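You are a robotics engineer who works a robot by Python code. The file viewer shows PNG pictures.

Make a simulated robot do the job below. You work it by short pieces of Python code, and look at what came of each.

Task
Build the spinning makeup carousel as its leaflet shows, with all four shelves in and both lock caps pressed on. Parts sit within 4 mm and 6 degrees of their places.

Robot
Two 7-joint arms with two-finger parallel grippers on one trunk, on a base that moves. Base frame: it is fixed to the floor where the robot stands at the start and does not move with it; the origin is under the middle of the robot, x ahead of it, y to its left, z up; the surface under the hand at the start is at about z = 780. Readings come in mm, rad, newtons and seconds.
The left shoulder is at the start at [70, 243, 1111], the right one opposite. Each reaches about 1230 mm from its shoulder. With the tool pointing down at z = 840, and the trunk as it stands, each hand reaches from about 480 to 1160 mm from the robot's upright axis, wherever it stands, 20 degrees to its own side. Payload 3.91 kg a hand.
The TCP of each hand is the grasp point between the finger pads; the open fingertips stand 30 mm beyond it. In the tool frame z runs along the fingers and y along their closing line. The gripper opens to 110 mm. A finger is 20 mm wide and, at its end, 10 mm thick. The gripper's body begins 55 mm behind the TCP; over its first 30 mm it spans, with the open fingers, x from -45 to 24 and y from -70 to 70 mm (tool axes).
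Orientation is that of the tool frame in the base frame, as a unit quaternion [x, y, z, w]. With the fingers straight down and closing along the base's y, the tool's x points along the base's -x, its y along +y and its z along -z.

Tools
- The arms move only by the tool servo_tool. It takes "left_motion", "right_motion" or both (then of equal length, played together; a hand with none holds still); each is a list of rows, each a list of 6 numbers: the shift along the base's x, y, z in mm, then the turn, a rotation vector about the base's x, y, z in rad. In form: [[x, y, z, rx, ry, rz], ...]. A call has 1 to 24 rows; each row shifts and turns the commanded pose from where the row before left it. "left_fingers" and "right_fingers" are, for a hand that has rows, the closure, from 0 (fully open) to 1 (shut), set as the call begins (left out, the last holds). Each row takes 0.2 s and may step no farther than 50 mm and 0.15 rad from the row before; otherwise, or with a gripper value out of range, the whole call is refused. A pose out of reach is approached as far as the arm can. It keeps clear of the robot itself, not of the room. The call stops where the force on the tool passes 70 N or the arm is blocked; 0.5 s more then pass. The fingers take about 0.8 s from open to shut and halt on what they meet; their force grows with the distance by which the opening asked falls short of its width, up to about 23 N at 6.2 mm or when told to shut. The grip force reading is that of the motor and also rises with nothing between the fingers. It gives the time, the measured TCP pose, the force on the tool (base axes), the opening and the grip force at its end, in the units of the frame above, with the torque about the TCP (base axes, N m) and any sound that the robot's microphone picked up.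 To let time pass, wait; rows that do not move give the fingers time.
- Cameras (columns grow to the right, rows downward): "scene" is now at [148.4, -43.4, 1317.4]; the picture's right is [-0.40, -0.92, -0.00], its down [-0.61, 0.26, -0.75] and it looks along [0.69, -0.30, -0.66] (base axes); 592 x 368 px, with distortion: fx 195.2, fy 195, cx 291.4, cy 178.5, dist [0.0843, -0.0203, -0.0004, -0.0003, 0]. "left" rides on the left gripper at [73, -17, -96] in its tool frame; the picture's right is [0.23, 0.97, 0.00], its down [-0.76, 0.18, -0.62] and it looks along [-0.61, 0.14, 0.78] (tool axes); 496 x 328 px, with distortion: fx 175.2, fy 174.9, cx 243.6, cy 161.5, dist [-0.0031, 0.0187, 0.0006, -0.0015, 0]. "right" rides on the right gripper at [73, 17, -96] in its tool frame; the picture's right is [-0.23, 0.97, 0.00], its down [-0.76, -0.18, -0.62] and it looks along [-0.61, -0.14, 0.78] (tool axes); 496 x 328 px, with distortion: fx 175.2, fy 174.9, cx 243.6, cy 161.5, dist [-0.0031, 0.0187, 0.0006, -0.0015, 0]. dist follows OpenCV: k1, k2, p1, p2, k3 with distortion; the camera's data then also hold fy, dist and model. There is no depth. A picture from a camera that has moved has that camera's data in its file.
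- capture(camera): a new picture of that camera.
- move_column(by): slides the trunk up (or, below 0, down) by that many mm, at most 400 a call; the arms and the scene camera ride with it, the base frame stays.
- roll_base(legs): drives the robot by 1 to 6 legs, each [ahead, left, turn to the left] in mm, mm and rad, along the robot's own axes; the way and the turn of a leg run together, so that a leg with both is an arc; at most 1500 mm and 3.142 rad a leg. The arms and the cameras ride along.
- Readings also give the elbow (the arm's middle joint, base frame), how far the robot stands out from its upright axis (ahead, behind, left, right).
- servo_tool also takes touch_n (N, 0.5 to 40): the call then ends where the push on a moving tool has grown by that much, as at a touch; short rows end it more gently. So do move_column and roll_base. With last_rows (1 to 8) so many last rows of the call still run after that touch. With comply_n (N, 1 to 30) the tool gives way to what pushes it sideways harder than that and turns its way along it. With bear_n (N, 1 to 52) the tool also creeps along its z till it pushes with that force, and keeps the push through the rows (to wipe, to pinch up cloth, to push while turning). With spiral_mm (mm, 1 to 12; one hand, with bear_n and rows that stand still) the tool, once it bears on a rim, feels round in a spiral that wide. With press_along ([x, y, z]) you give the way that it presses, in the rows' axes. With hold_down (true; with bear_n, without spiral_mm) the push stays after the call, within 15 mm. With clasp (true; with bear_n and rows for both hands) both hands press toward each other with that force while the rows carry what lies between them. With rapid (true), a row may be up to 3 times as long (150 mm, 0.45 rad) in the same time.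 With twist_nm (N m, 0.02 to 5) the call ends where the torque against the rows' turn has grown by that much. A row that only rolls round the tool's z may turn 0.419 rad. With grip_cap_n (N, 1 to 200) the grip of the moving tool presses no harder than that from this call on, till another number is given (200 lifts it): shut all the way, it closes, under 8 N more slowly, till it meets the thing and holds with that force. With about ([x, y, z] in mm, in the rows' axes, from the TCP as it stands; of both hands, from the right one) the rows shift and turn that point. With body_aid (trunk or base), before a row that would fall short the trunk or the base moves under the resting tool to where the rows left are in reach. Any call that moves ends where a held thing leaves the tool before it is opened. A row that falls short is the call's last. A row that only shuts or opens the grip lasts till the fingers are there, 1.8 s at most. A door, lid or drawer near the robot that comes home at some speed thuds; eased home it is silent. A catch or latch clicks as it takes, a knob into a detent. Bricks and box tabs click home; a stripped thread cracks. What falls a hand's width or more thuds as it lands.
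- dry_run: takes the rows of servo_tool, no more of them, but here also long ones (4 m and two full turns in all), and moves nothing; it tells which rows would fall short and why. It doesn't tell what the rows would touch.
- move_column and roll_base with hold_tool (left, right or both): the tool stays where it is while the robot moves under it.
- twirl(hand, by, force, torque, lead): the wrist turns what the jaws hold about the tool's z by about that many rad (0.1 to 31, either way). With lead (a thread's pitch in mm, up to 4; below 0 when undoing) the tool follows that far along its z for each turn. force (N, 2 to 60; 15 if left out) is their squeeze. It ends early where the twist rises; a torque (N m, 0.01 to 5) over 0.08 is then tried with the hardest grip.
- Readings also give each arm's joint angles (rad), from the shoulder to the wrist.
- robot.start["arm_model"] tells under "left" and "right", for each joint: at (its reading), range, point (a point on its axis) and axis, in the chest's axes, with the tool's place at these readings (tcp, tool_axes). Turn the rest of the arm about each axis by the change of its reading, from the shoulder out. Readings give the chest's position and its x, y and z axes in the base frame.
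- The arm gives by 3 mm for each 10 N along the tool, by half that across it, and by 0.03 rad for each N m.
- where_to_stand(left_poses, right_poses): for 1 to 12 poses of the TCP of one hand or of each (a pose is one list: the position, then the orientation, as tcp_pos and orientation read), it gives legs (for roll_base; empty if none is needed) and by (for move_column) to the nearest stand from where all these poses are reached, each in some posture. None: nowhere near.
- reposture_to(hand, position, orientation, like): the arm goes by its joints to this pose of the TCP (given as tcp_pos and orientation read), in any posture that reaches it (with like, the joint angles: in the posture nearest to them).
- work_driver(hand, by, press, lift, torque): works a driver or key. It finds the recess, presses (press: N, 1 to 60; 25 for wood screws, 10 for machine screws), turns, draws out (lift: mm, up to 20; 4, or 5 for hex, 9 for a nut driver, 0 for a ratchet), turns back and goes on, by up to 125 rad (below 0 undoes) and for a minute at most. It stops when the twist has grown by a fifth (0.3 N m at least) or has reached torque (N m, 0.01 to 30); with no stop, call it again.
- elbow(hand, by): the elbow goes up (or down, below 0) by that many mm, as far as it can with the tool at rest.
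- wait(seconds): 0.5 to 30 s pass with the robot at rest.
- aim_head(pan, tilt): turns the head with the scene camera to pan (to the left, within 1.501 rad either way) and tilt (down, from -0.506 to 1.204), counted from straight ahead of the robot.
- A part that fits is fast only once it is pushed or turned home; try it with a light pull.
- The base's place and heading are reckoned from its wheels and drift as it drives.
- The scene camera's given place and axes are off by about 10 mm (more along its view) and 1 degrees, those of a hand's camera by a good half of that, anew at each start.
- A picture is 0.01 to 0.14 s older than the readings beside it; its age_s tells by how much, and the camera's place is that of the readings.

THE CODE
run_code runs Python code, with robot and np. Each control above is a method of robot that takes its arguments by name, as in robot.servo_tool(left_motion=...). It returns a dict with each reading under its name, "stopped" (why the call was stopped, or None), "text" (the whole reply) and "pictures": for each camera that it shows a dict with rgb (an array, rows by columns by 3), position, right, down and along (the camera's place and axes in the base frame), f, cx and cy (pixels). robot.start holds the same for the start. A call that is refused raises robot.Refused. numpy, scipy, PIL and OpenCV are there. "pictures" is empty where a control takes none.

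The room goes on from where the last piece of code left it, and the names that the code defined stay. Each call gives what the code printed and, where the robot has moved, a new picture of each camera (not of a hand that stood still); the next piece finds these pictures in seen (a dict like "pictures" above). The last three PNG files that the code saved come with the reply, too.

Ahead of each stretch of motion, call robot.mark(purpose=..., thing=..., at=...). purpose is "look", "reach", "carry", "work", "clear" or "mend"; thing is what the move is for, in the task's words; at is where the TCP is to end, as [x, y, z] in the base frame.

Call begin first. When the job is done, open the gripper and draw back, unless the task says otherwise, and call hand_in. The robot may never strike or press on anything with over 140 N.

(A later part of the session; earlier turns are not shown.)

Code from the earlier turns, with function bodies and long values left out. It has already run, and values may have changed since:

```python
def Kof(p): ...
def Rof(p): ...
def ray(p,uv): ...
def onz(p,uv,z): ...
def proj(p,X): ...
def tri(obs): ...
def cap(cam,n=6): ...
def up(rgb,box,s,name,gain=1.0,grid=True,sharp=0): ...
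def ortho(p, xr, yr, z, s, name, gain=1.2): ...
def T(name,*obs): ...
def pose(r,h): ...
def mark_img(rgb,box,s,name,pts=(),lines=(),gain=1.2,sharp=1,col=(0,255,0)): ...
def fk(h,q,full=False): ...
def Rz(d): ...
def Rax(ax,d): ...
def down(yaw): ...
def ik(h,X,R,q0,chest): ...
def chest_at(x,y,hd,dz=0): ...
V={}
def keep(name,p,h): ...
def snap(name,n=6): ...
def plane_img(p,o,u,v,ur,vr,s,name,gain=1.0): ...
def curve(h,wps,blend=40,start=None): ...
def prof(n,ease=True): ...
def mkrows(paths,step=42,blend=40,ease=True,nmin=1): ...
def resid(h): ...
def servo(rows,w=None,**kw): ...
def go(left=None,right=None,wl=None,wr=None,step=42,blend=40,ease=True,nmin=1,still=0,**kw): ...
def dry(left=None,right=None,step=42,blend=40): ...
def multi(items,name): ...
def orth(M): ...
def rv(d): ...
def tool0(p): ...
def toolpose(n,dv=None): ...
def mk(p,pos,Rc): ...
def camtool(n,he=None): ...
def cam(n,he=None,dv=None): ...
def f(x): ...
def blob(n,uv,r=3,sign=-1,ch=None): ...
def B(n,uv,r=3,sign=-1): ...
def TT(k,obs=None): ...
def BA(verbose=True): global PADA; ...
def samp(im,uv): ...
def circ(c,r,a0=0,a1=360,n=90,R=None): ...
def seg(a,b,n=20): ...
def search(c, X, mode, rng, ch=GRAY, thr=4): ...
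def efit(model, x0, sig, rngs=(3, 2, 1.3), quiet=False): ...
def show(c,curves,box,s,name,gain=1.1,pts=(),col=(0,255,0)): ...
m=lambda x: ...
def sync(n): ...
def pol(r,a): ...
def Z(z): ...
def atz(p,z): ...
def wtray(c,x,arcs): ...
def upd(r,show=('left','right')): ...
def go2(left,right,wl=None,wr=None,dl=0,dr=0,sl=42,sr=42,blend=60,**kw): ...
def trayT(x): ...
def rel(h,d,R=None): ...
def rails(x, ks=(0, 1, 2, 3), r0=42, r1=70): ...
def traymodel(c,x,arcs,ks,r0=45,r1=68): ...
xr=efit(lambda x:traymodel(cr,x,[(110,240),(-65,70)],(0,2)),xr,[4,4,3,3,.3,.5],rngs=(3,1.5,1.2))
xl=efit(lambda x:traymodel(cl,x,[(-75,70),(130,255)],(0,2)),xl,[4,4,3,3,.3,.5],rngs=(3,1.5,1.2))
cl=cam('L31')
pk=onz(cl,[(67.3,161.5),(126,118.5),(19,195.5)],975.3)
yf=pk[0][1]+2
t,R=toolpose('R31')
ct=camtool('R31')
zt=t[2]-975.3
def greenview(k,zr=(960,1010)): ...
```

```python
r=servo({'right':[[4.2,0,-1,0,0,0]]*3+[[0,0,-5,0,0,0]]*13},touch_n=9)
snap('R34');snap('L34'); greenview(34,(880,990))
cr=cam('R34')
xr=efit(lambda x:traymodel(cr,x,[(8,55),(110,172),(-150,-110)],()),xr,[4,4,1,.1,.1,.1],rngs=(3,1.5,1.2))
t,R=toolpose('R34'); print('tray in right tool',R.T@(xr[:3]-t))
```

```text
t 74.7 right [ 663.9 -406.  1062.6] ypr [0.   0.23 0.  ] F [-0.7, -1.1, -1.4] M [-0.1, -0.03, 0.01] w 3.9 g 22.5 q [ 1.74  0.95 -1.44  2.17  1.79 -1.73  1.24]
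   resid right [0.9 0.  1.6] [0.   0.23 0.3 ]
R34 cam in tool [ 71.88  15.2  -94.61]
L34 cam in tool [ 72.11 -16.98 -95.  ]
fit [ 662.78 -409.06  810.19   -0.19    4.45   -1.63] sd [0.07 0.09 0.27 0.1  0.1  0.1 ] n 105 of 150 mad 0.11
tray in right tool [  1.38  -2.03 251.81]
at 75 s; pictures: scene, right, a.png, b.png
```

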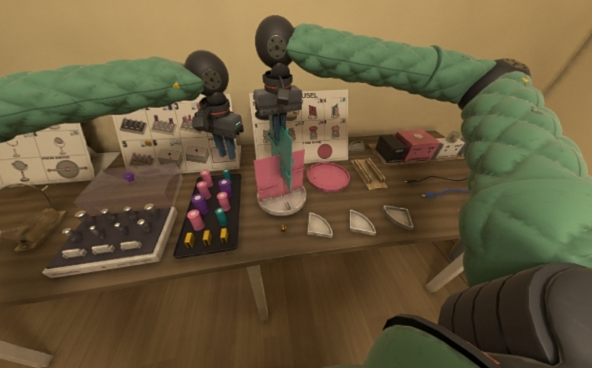

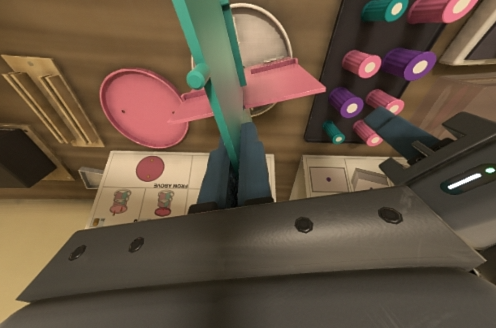

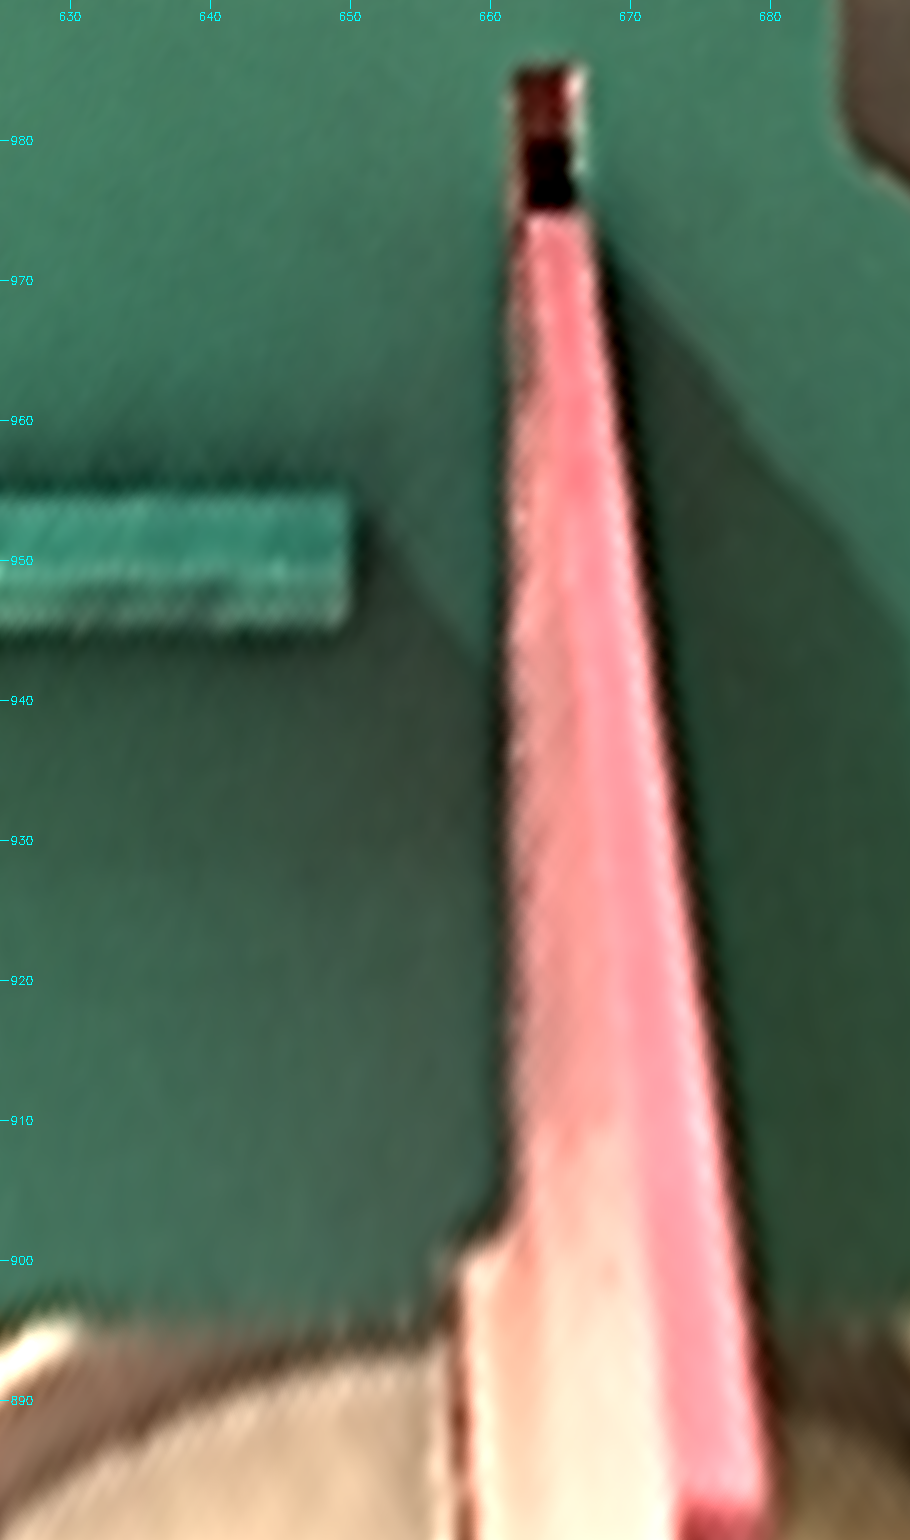

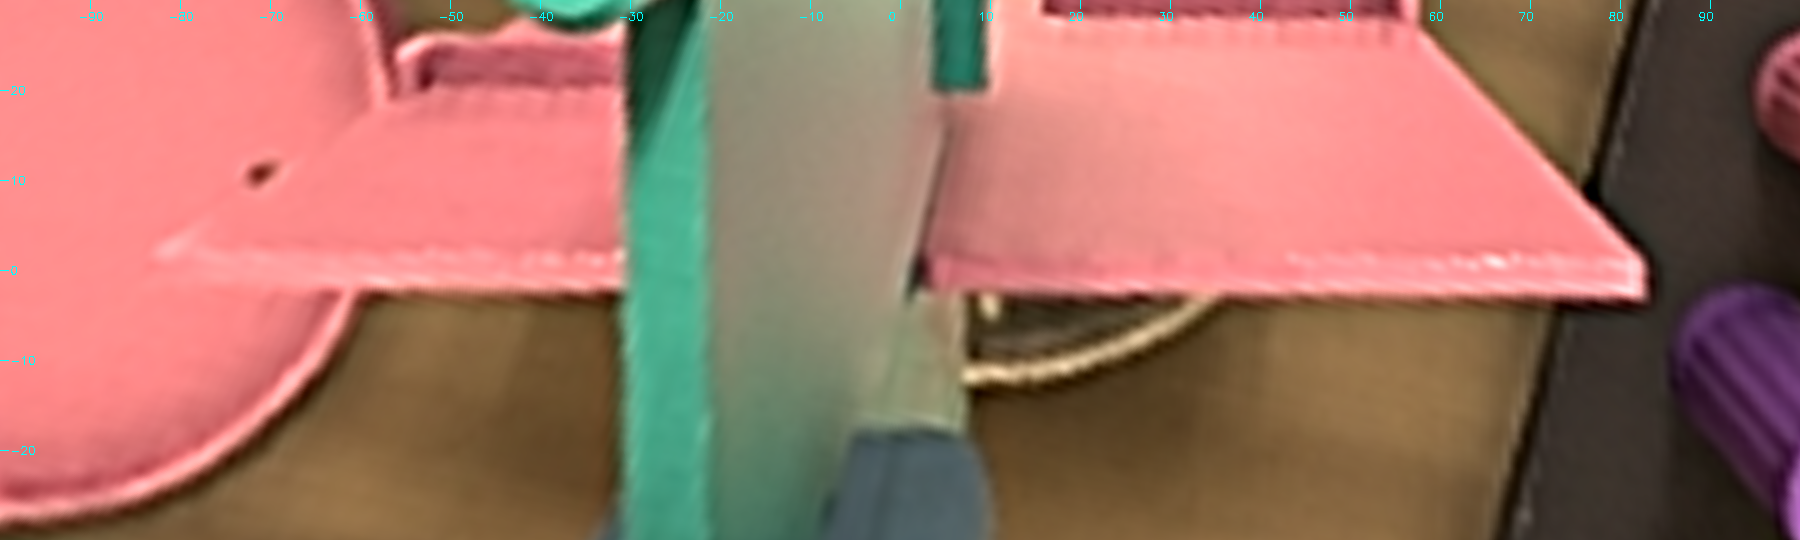

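```python
r=servo({'right':[[0,0,-4,0,0,0]]*6+[[-.1,-.3,-4.3,0,0,0]]*6+[[0]*6]*2},touch_n=9)
snap('R35');snap('L35');snap('S35')
cr=cam('R35')
xr=efit(lambda x:traymodel(cr,x,[(112,172),(-150,-110)],()),xr,[4,4,.3,.1,.1,.1],rngs=(3,1.5,1.2))
t,R=toolpose('R35'); print('tray in right tool',R.T@(xr[:3]-t))
show(cr,[circ(xr[:3],86.1)]+rails(xr,(2,),40,75)+[seg(t+R@np.array([82,s,167]),t+R@np.array([-82,s,167])) for s in(2,)],(150,0,350,140),8,'b.png',1.2)
up(V['L35']['rgb'],(20,20,220,200),7,'a.png',1.3,sharp=1)
up(V['S35']['rgb'],(220,70,340,230),8,'c.png',1.6,sharp=1)
```

```text
{'left_mean force': [-0.12, -0.35, 0.07], 'right_mean force': [-0.08, -0.1, -1.71]}
t 77.9 right [ 662.5 -408.4 1012.6] ypr [0.   0.   0.23] F [0.0, -0.1, -1.2] M [-0.01, 0.0, -0.02] w 3.9 g 22.8 q [ 1.67  0.97 -1.47  2.19  1.72 -1.68  1.23]
   resid right [ 0.1 -0.6  1.4] [ 0.23 -0.    0.3 ]
R35 cam in tool [ 70.1   15.98 -95.34]
L35 cam in tool [ 72.11 -16.98 -95.  ]
fit [ 662.94 -409.51  809.81   -0.19    4.45   -1.63] sd [0.11 0.08 0.44 0.1  0.1  0.1 ] n 75 of 100 mad 0.1
tray in right tool [  0.81  -1.47 202.42]
at 78 s; pictures: scene, right, b.png, a.png, c.png
```

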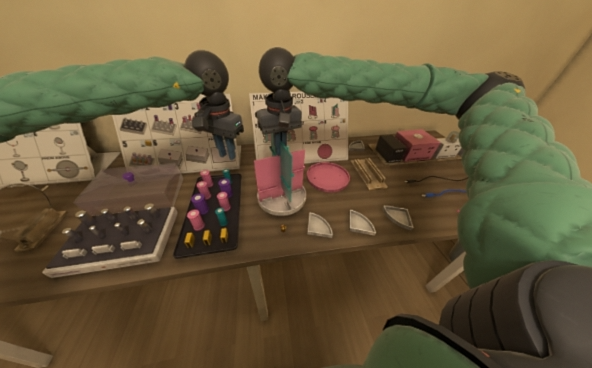

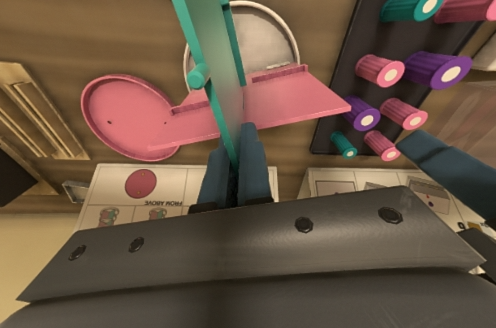

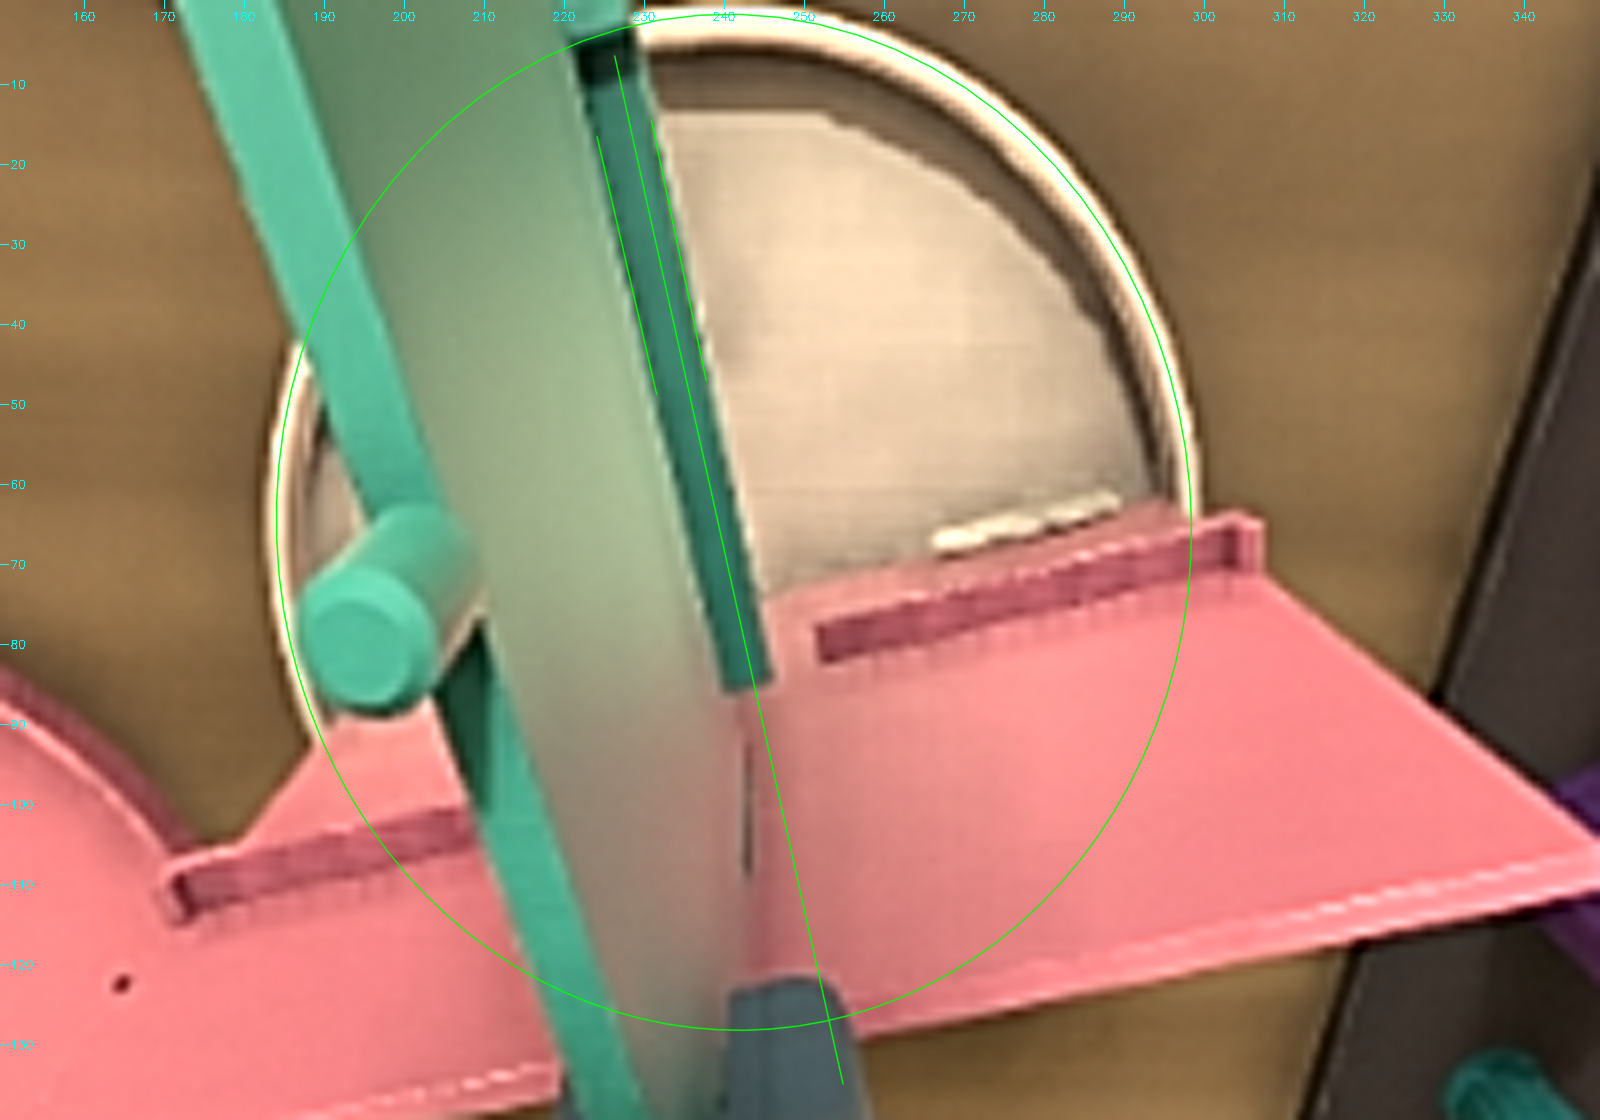

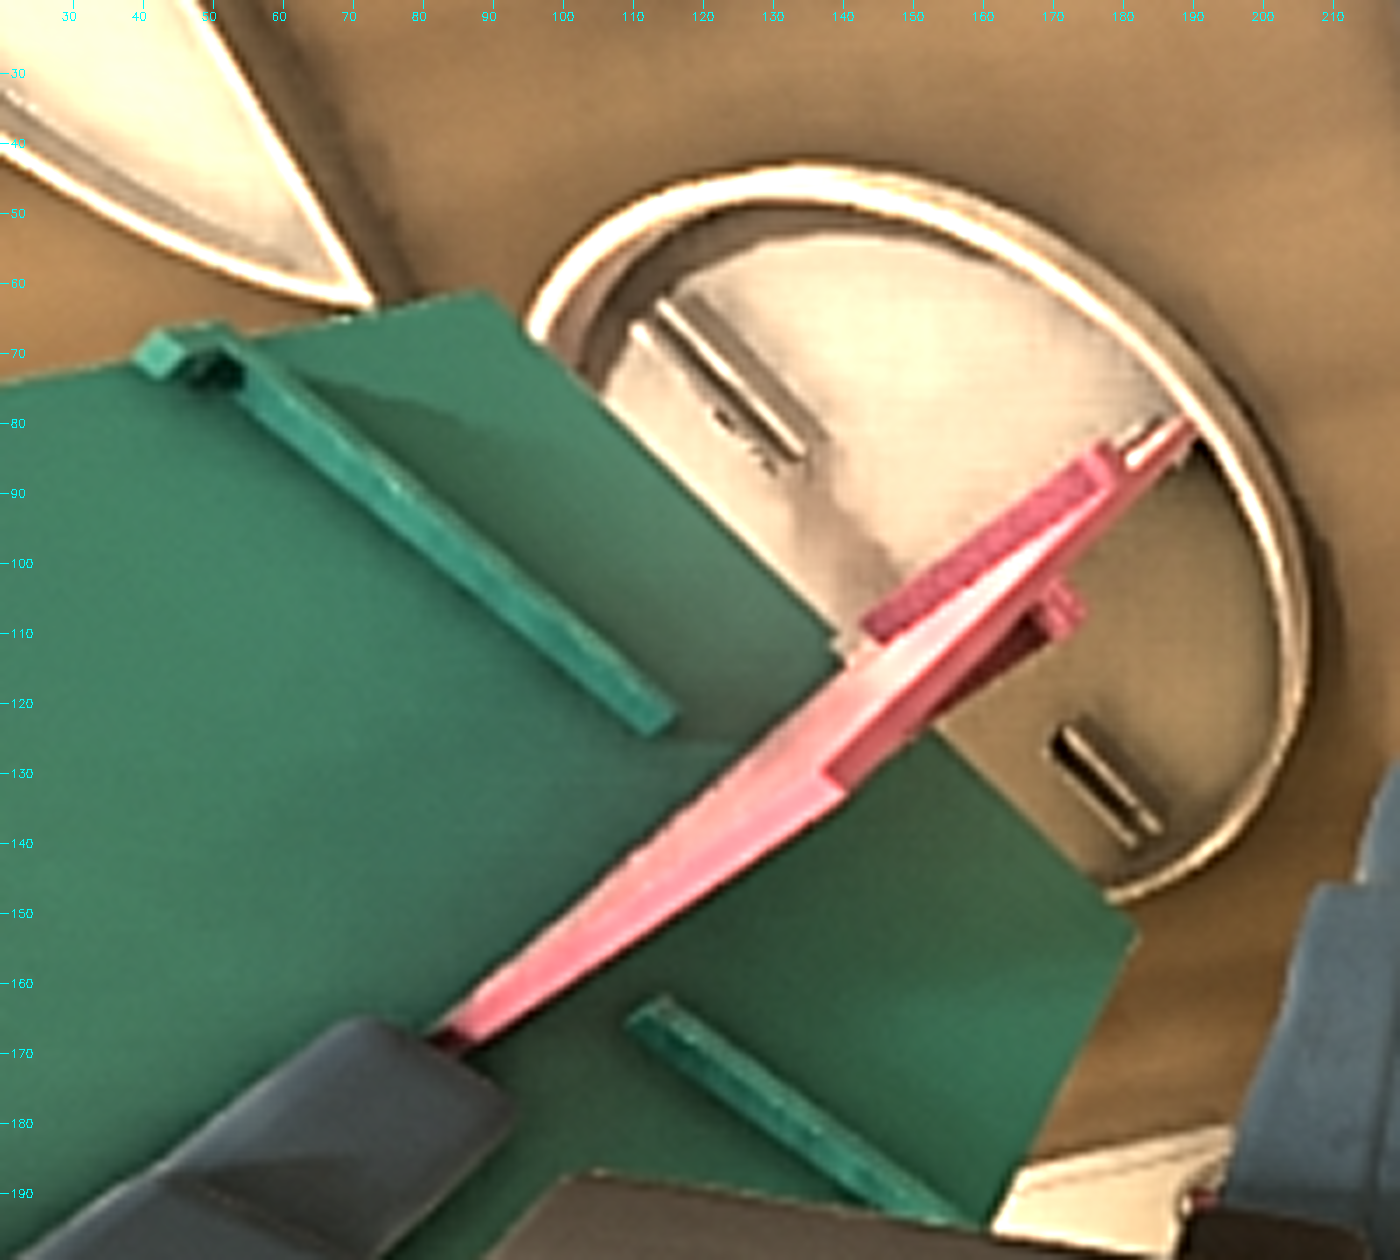

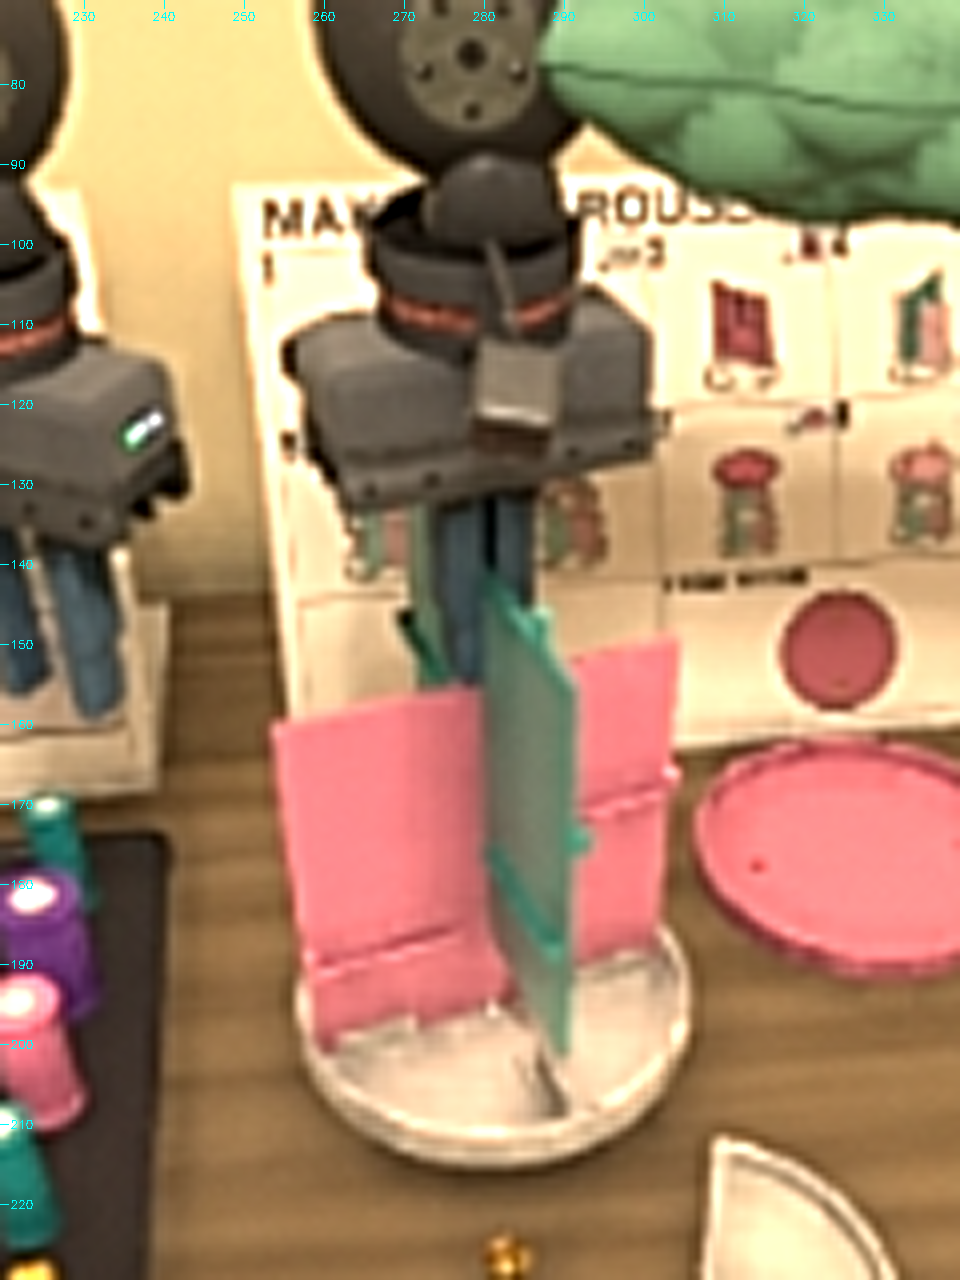

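```python
r=servo({'right':[[-.2,-.7,-1.5,0,0,0]]*2+[[0]*6]*2},touch_n=9)
snap('R36');snap('L36')
cr=cam('R36')
xr=efit(lambda x:traymodel(cr,x,[(112,172),(-150,-110)],()),xr,[4,4,.3,.1,.1,.1],rngs=(3,1.5,1.2))
t,R=toolpose('R36'); print('tray in right tool',R.T@(xr[:3]-t))
cl=cam('L36')
xl=efit(lambda x:traymodel(cl,x,[(-20,70),(110,200)],(0,2)),xl,[4,4,1,3,.3,.5],rngs=(3,1.5,1.2))
```

```text
{'left_mean force': [0.41, 0.0, 0.13], 'right_mean force': [0.0, -0.06, -1.28]}
t 78.9 right [ 661.9 -410.9 1007.9] ypr [0.   0.   0.23] F [-0.7, -0.4, -1.4] M [0.01, 0.03, 0.0] w 3.9 g 23.0 q [ 1.68  0.97 -1.48  2.19  1.71 -1.67  1.23]
   resid right [-0.1 -1.7 -0.3] [ 0.23 -0.    0.3 ]
R36 cam in tool [ 69.9   17.59 -97.23]
L36 cam in tool [ 72.11 -16.98 -95.  ]
fit [ 663.27 -409.77  809.33   -0.19    4.45   -1.63] sd [0.12 0.08 0.47 0.1  0.1  0.1 ] n 76 of 100 mad 0.09
tray in right tool [ -0.03  -0.04 199.16]
fit [ 664.29 -410.01  809.77   -0.52    4.9     0.41] sd [0.06 0.13 0.25 0.1  0.1  0.24] n 146 of 156 mad 0.09
at 79 s; pictures: scene, right
```

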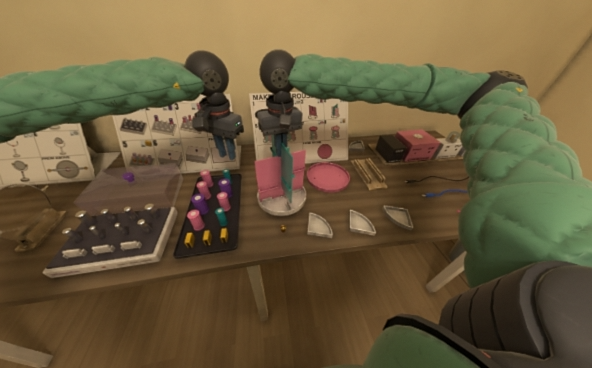

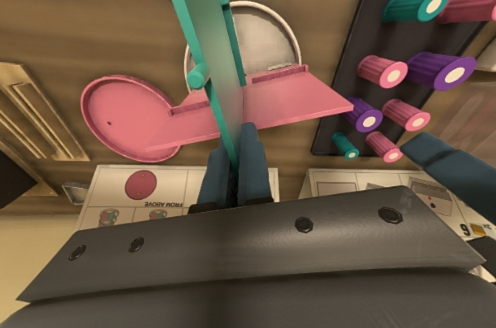

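```python
r=servo({'right':[[0]*6]*3},{'right':0},grip_cap_n=1.5)
snap('R37',3)
d=np.abs(V['R37']['rgb']-V['R36']['rgb'])[60:92,184:212].mean(); print('peg change',d)
if d<6:
    r=servo({'right':[[0]*6]*4},{'right':0},grip_cap_n=1)
    snap('R37',3); d=np.abs(V['R37']['rgb']-V['R36']['rgb'])[60:92,184:212].mean(); print('peg change',d)
snap('L37')
multi([('R36',(160,0,320,200),5,1.2),('R37',(160,0,320,200),5,1.2)],'b.png')
up(V['L37']['rgb'],(20,20,220,200),6,'a.png',1.3,sharp=1)
```

```text
{'left_mean force': [0.03, 0.11, 0.12], 'right_mean force': [0.34, 0.0, -1.38]}
t 79.6 right [ 664.6 -409.9 1009. ] ypr [-0.12  0.23 -0.23] F [-0.8, -0.5, -1.9] M [0.0, -0.07, 0.0] w 3.9 g 2.6 q [ 1.68  0.97 -1.49  2.19  1.71 -1.68  1.23]
   resid right [ 2.6 -0.7  0.8] [-0.23  0.23  0.19]
R37 cam in tool [ 73.61  16.37 -94.47]
peg change 6.757998511904762
L37 cam in tool [ 72.11 -16.98 -95.  ]
at 80 s; pictures: scene, b.png, a.png
```

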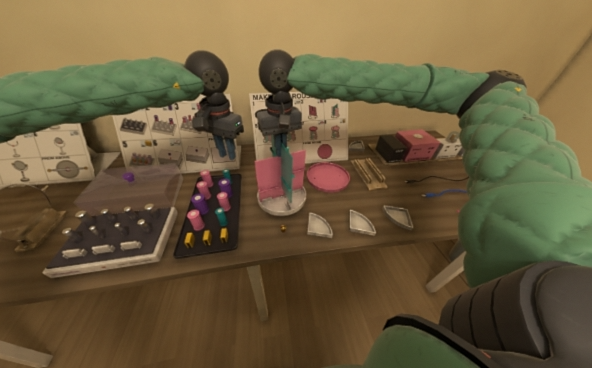

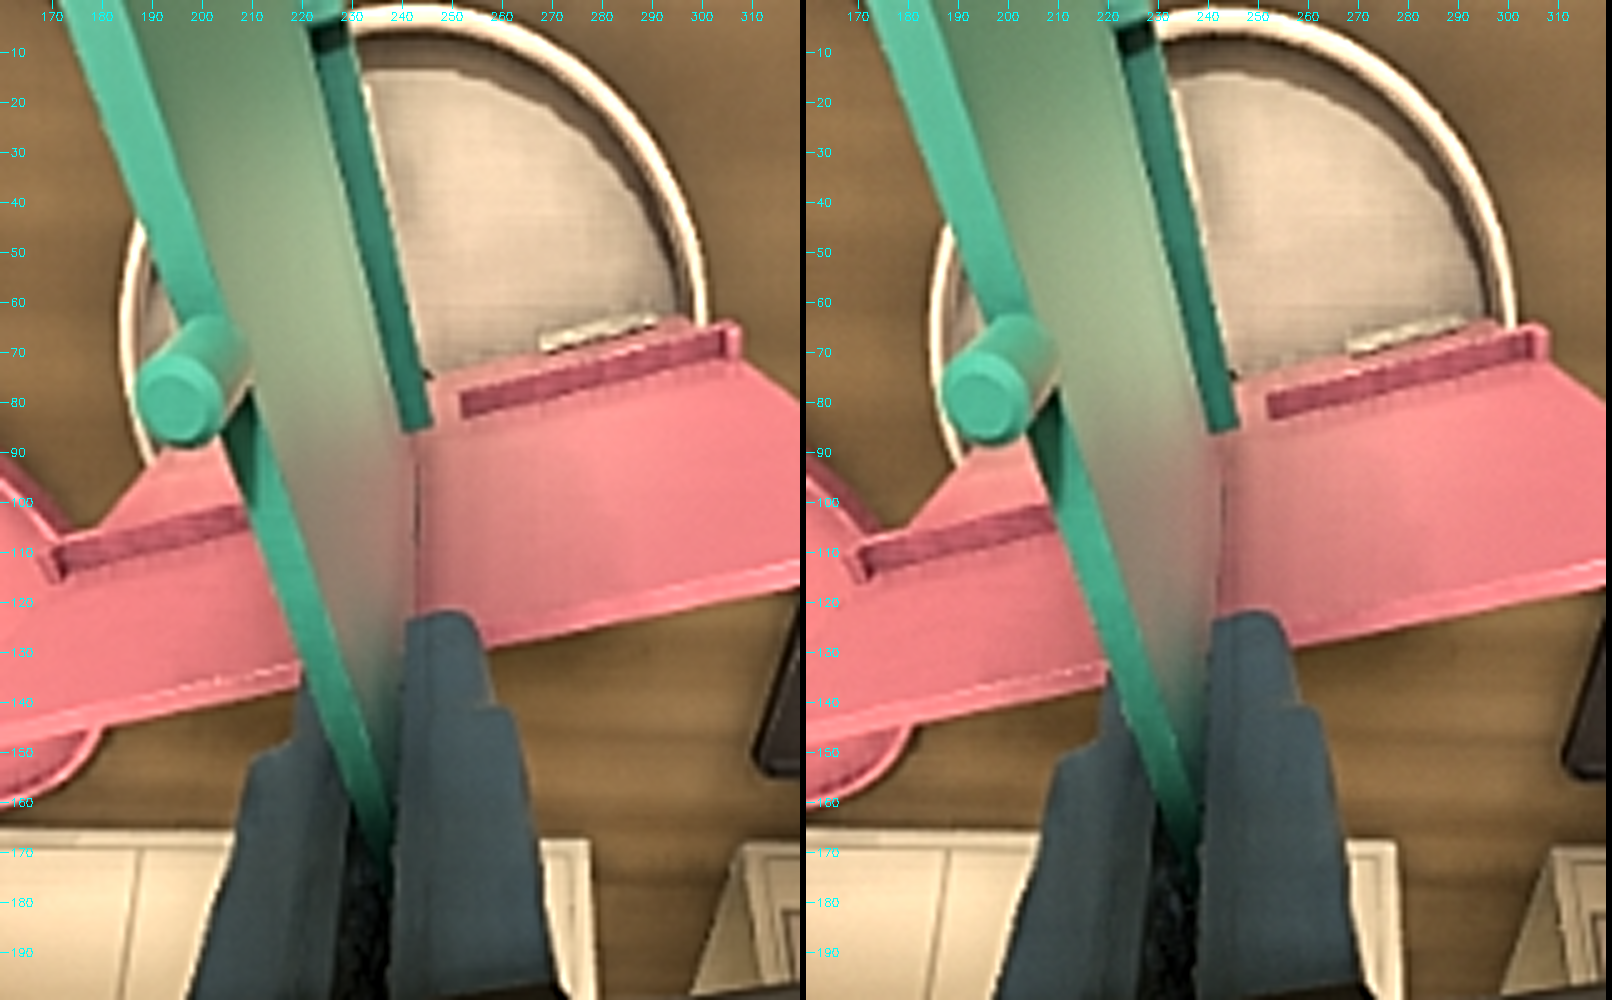

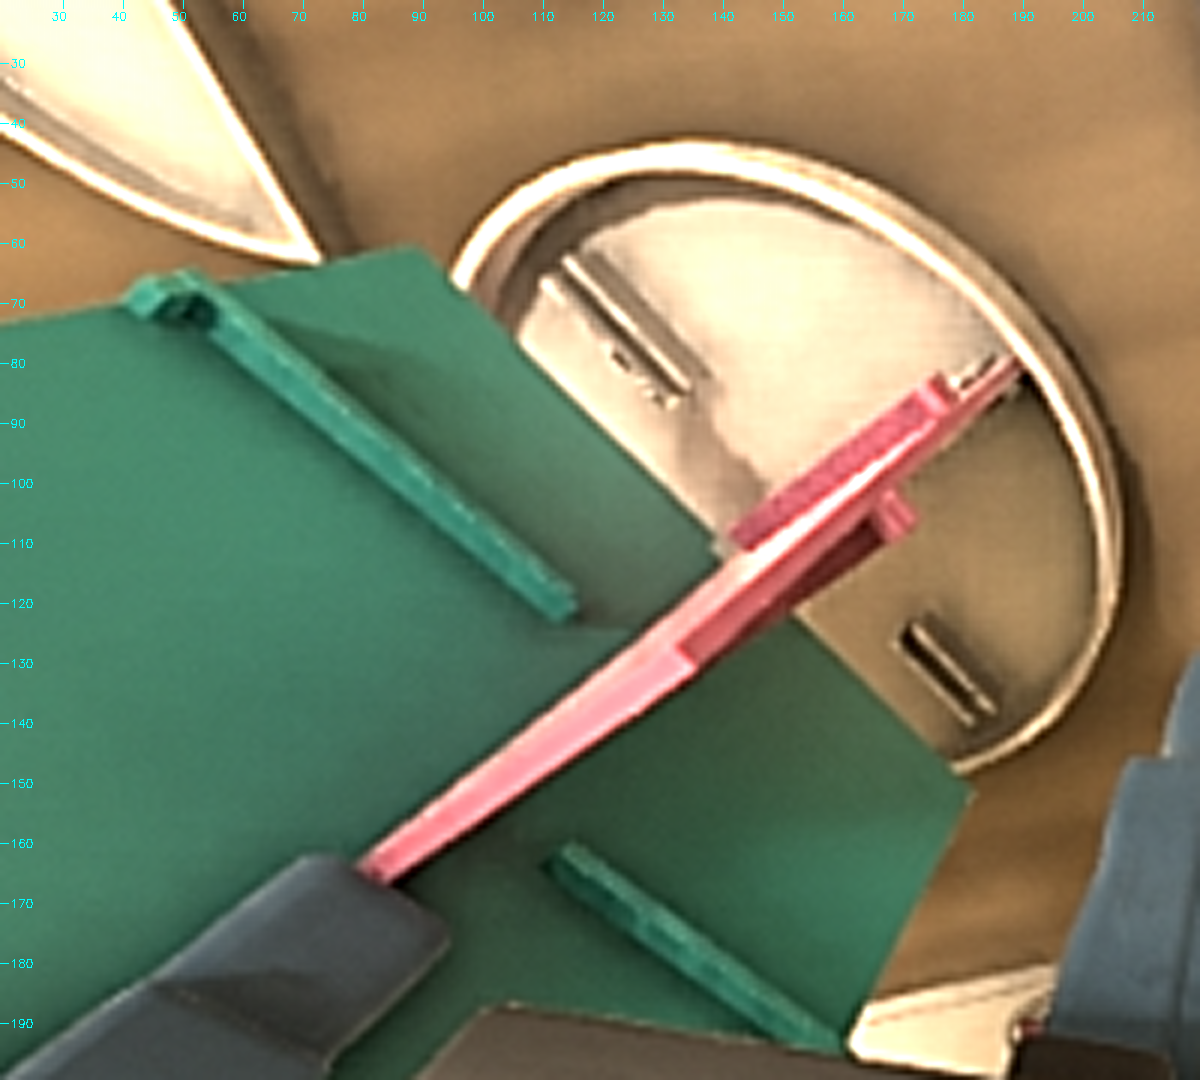

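```python
r=servo({'right':[[0]*6]*7},{'right':0},grip_cap_n=1)
snap('R38',3); snap('L38')
multi([('R37',(160,0,320,200),5,1.2),('R38',(160,0,320,200),5,1.2)],'b.png')
up(V['L38']['rgb'],(20,20,220,200),6,'a.png',1.3,sharp=1)
```

```text
{'left_mean force': [0.14, 0.09, -0.04], 'right_mean force': [0.19, 0.29, -1.32]}
t 81.1 right [ 664.6 -409.9 1009. ] ypr [-0.12  0.23 -0.34] F [1.6, 0.2, -1.6] M [-0.01, -0.07, 0.04] w 3.9 g 2.5 q [ 1.68  0.97 -1.49  2.19  1.71 -1.68  1.24]
   resid right [ 2.6 -0.7  0.8] [-0.34  0.23  0.19]
R38 cam in tool [ 73.61  16.29 -94.51]
L38 cam in tool [ 72.11 -16.98 -95.  ]
at 81 s; pictures: scene, b.png, a.png
```

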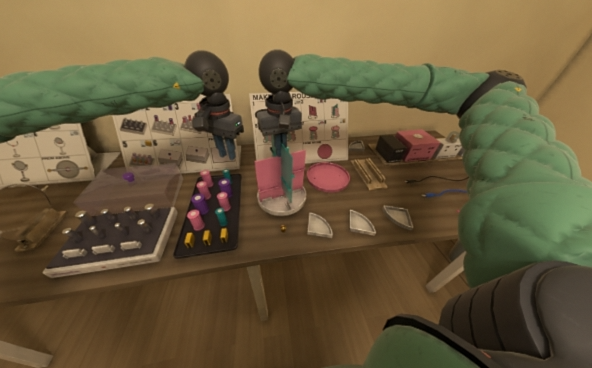

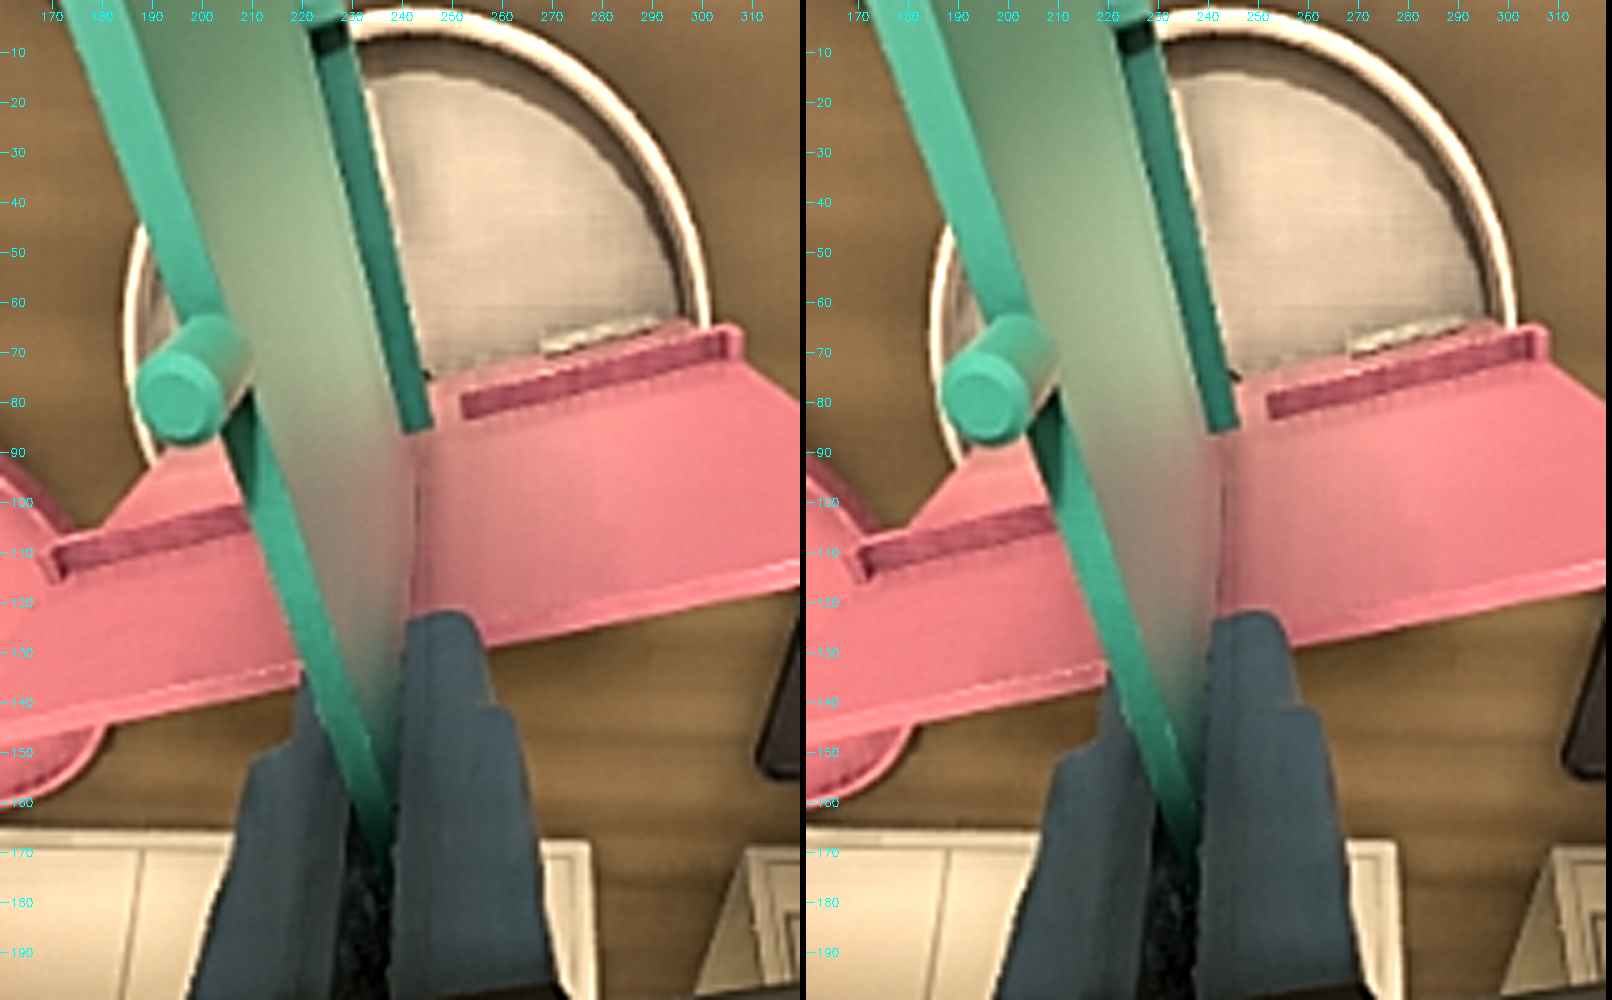

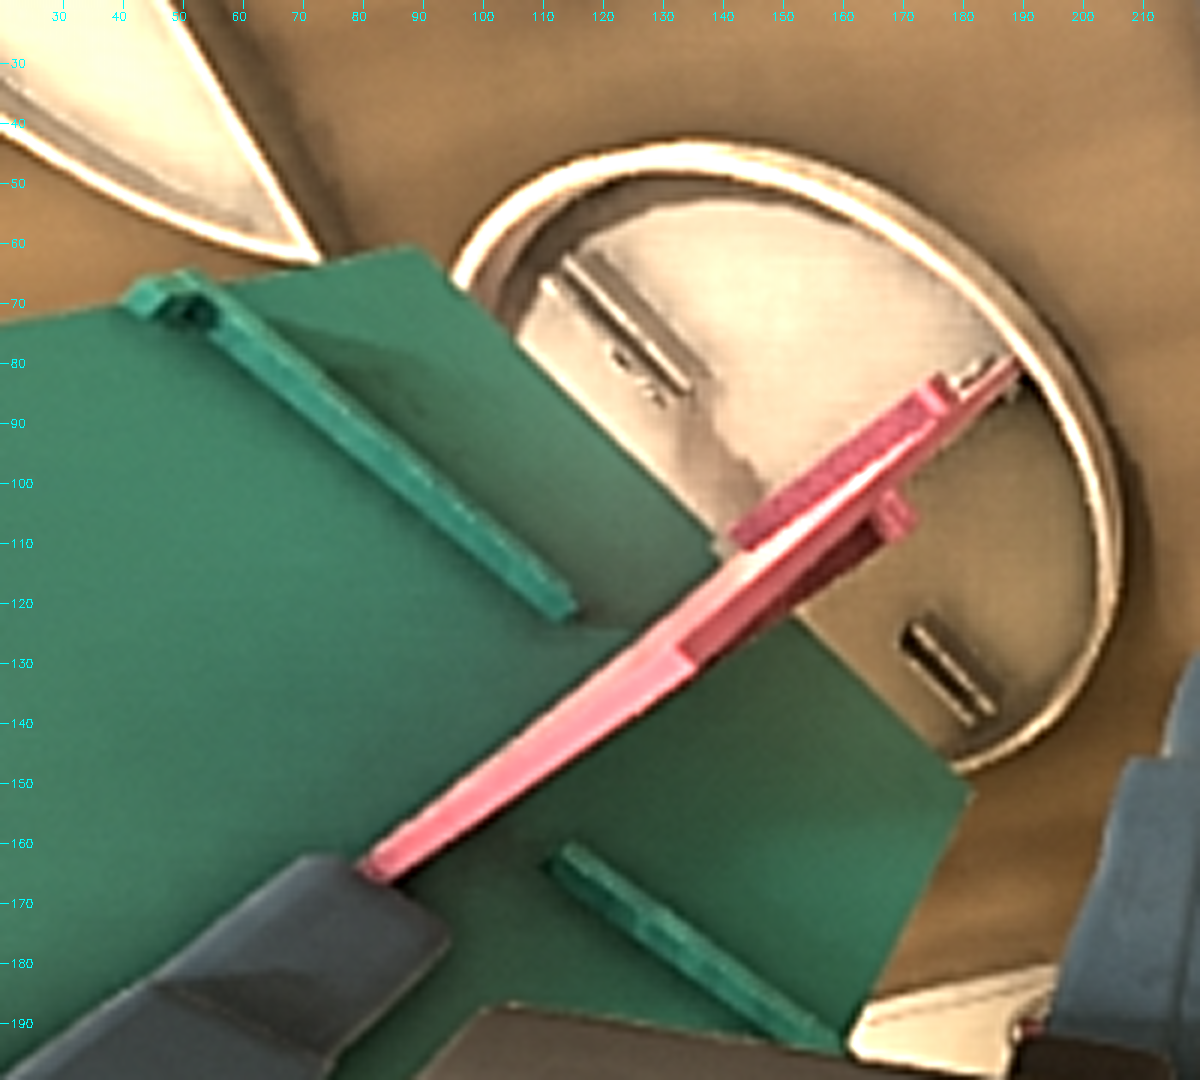

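```python
r=servo({'right':[[0]*6]*3},{'right':13},grip_cap_n=200)
print(r['text'].split('left_tcp_pos')[0], r['text'].split('head pan')[1])
snap('R39'); snap('L39'); snap('S39')
up(V['R39']['rgb'],(120,0,370,200),6,'b.png',1.2,sharp=1)
up(V['L39']['rgb'],(0,20,220,220),6,'a.png',1.3,sharp=1)
up(V['S39']['rgb'],(220,110,340,230),8,'c.png',1.6,sharp=1)
```

```text
{'left_mean force': [-0.01, -0.14, -0.25], 'right_mean force': [0.09, 0.17, -0.28]}
t 82.3 right [ 662.7 -410.  1009.2] ypr [-0.    0.46 -0.11] F [0.3, 0.2, 1.0] M [0.02, -0.01, 0.0] w 13.1 g 0.0 q [ 1.68  0.97 -1.49  2.19  1.72 -1.68  1.23]
   resid right [ 0.7 -0.8  1. ] [-0.11  0.46  0.3 ]
t: 82.3
 , tilt: [-0.408, 0.714]
R39 cam in tool [ 71.07  16.41 -95.47]
L39 cam in tool [ 72.11 -16.98 -95.  ]
at 82 s; pictures: scene, right, b.png, a.png, c.png
```

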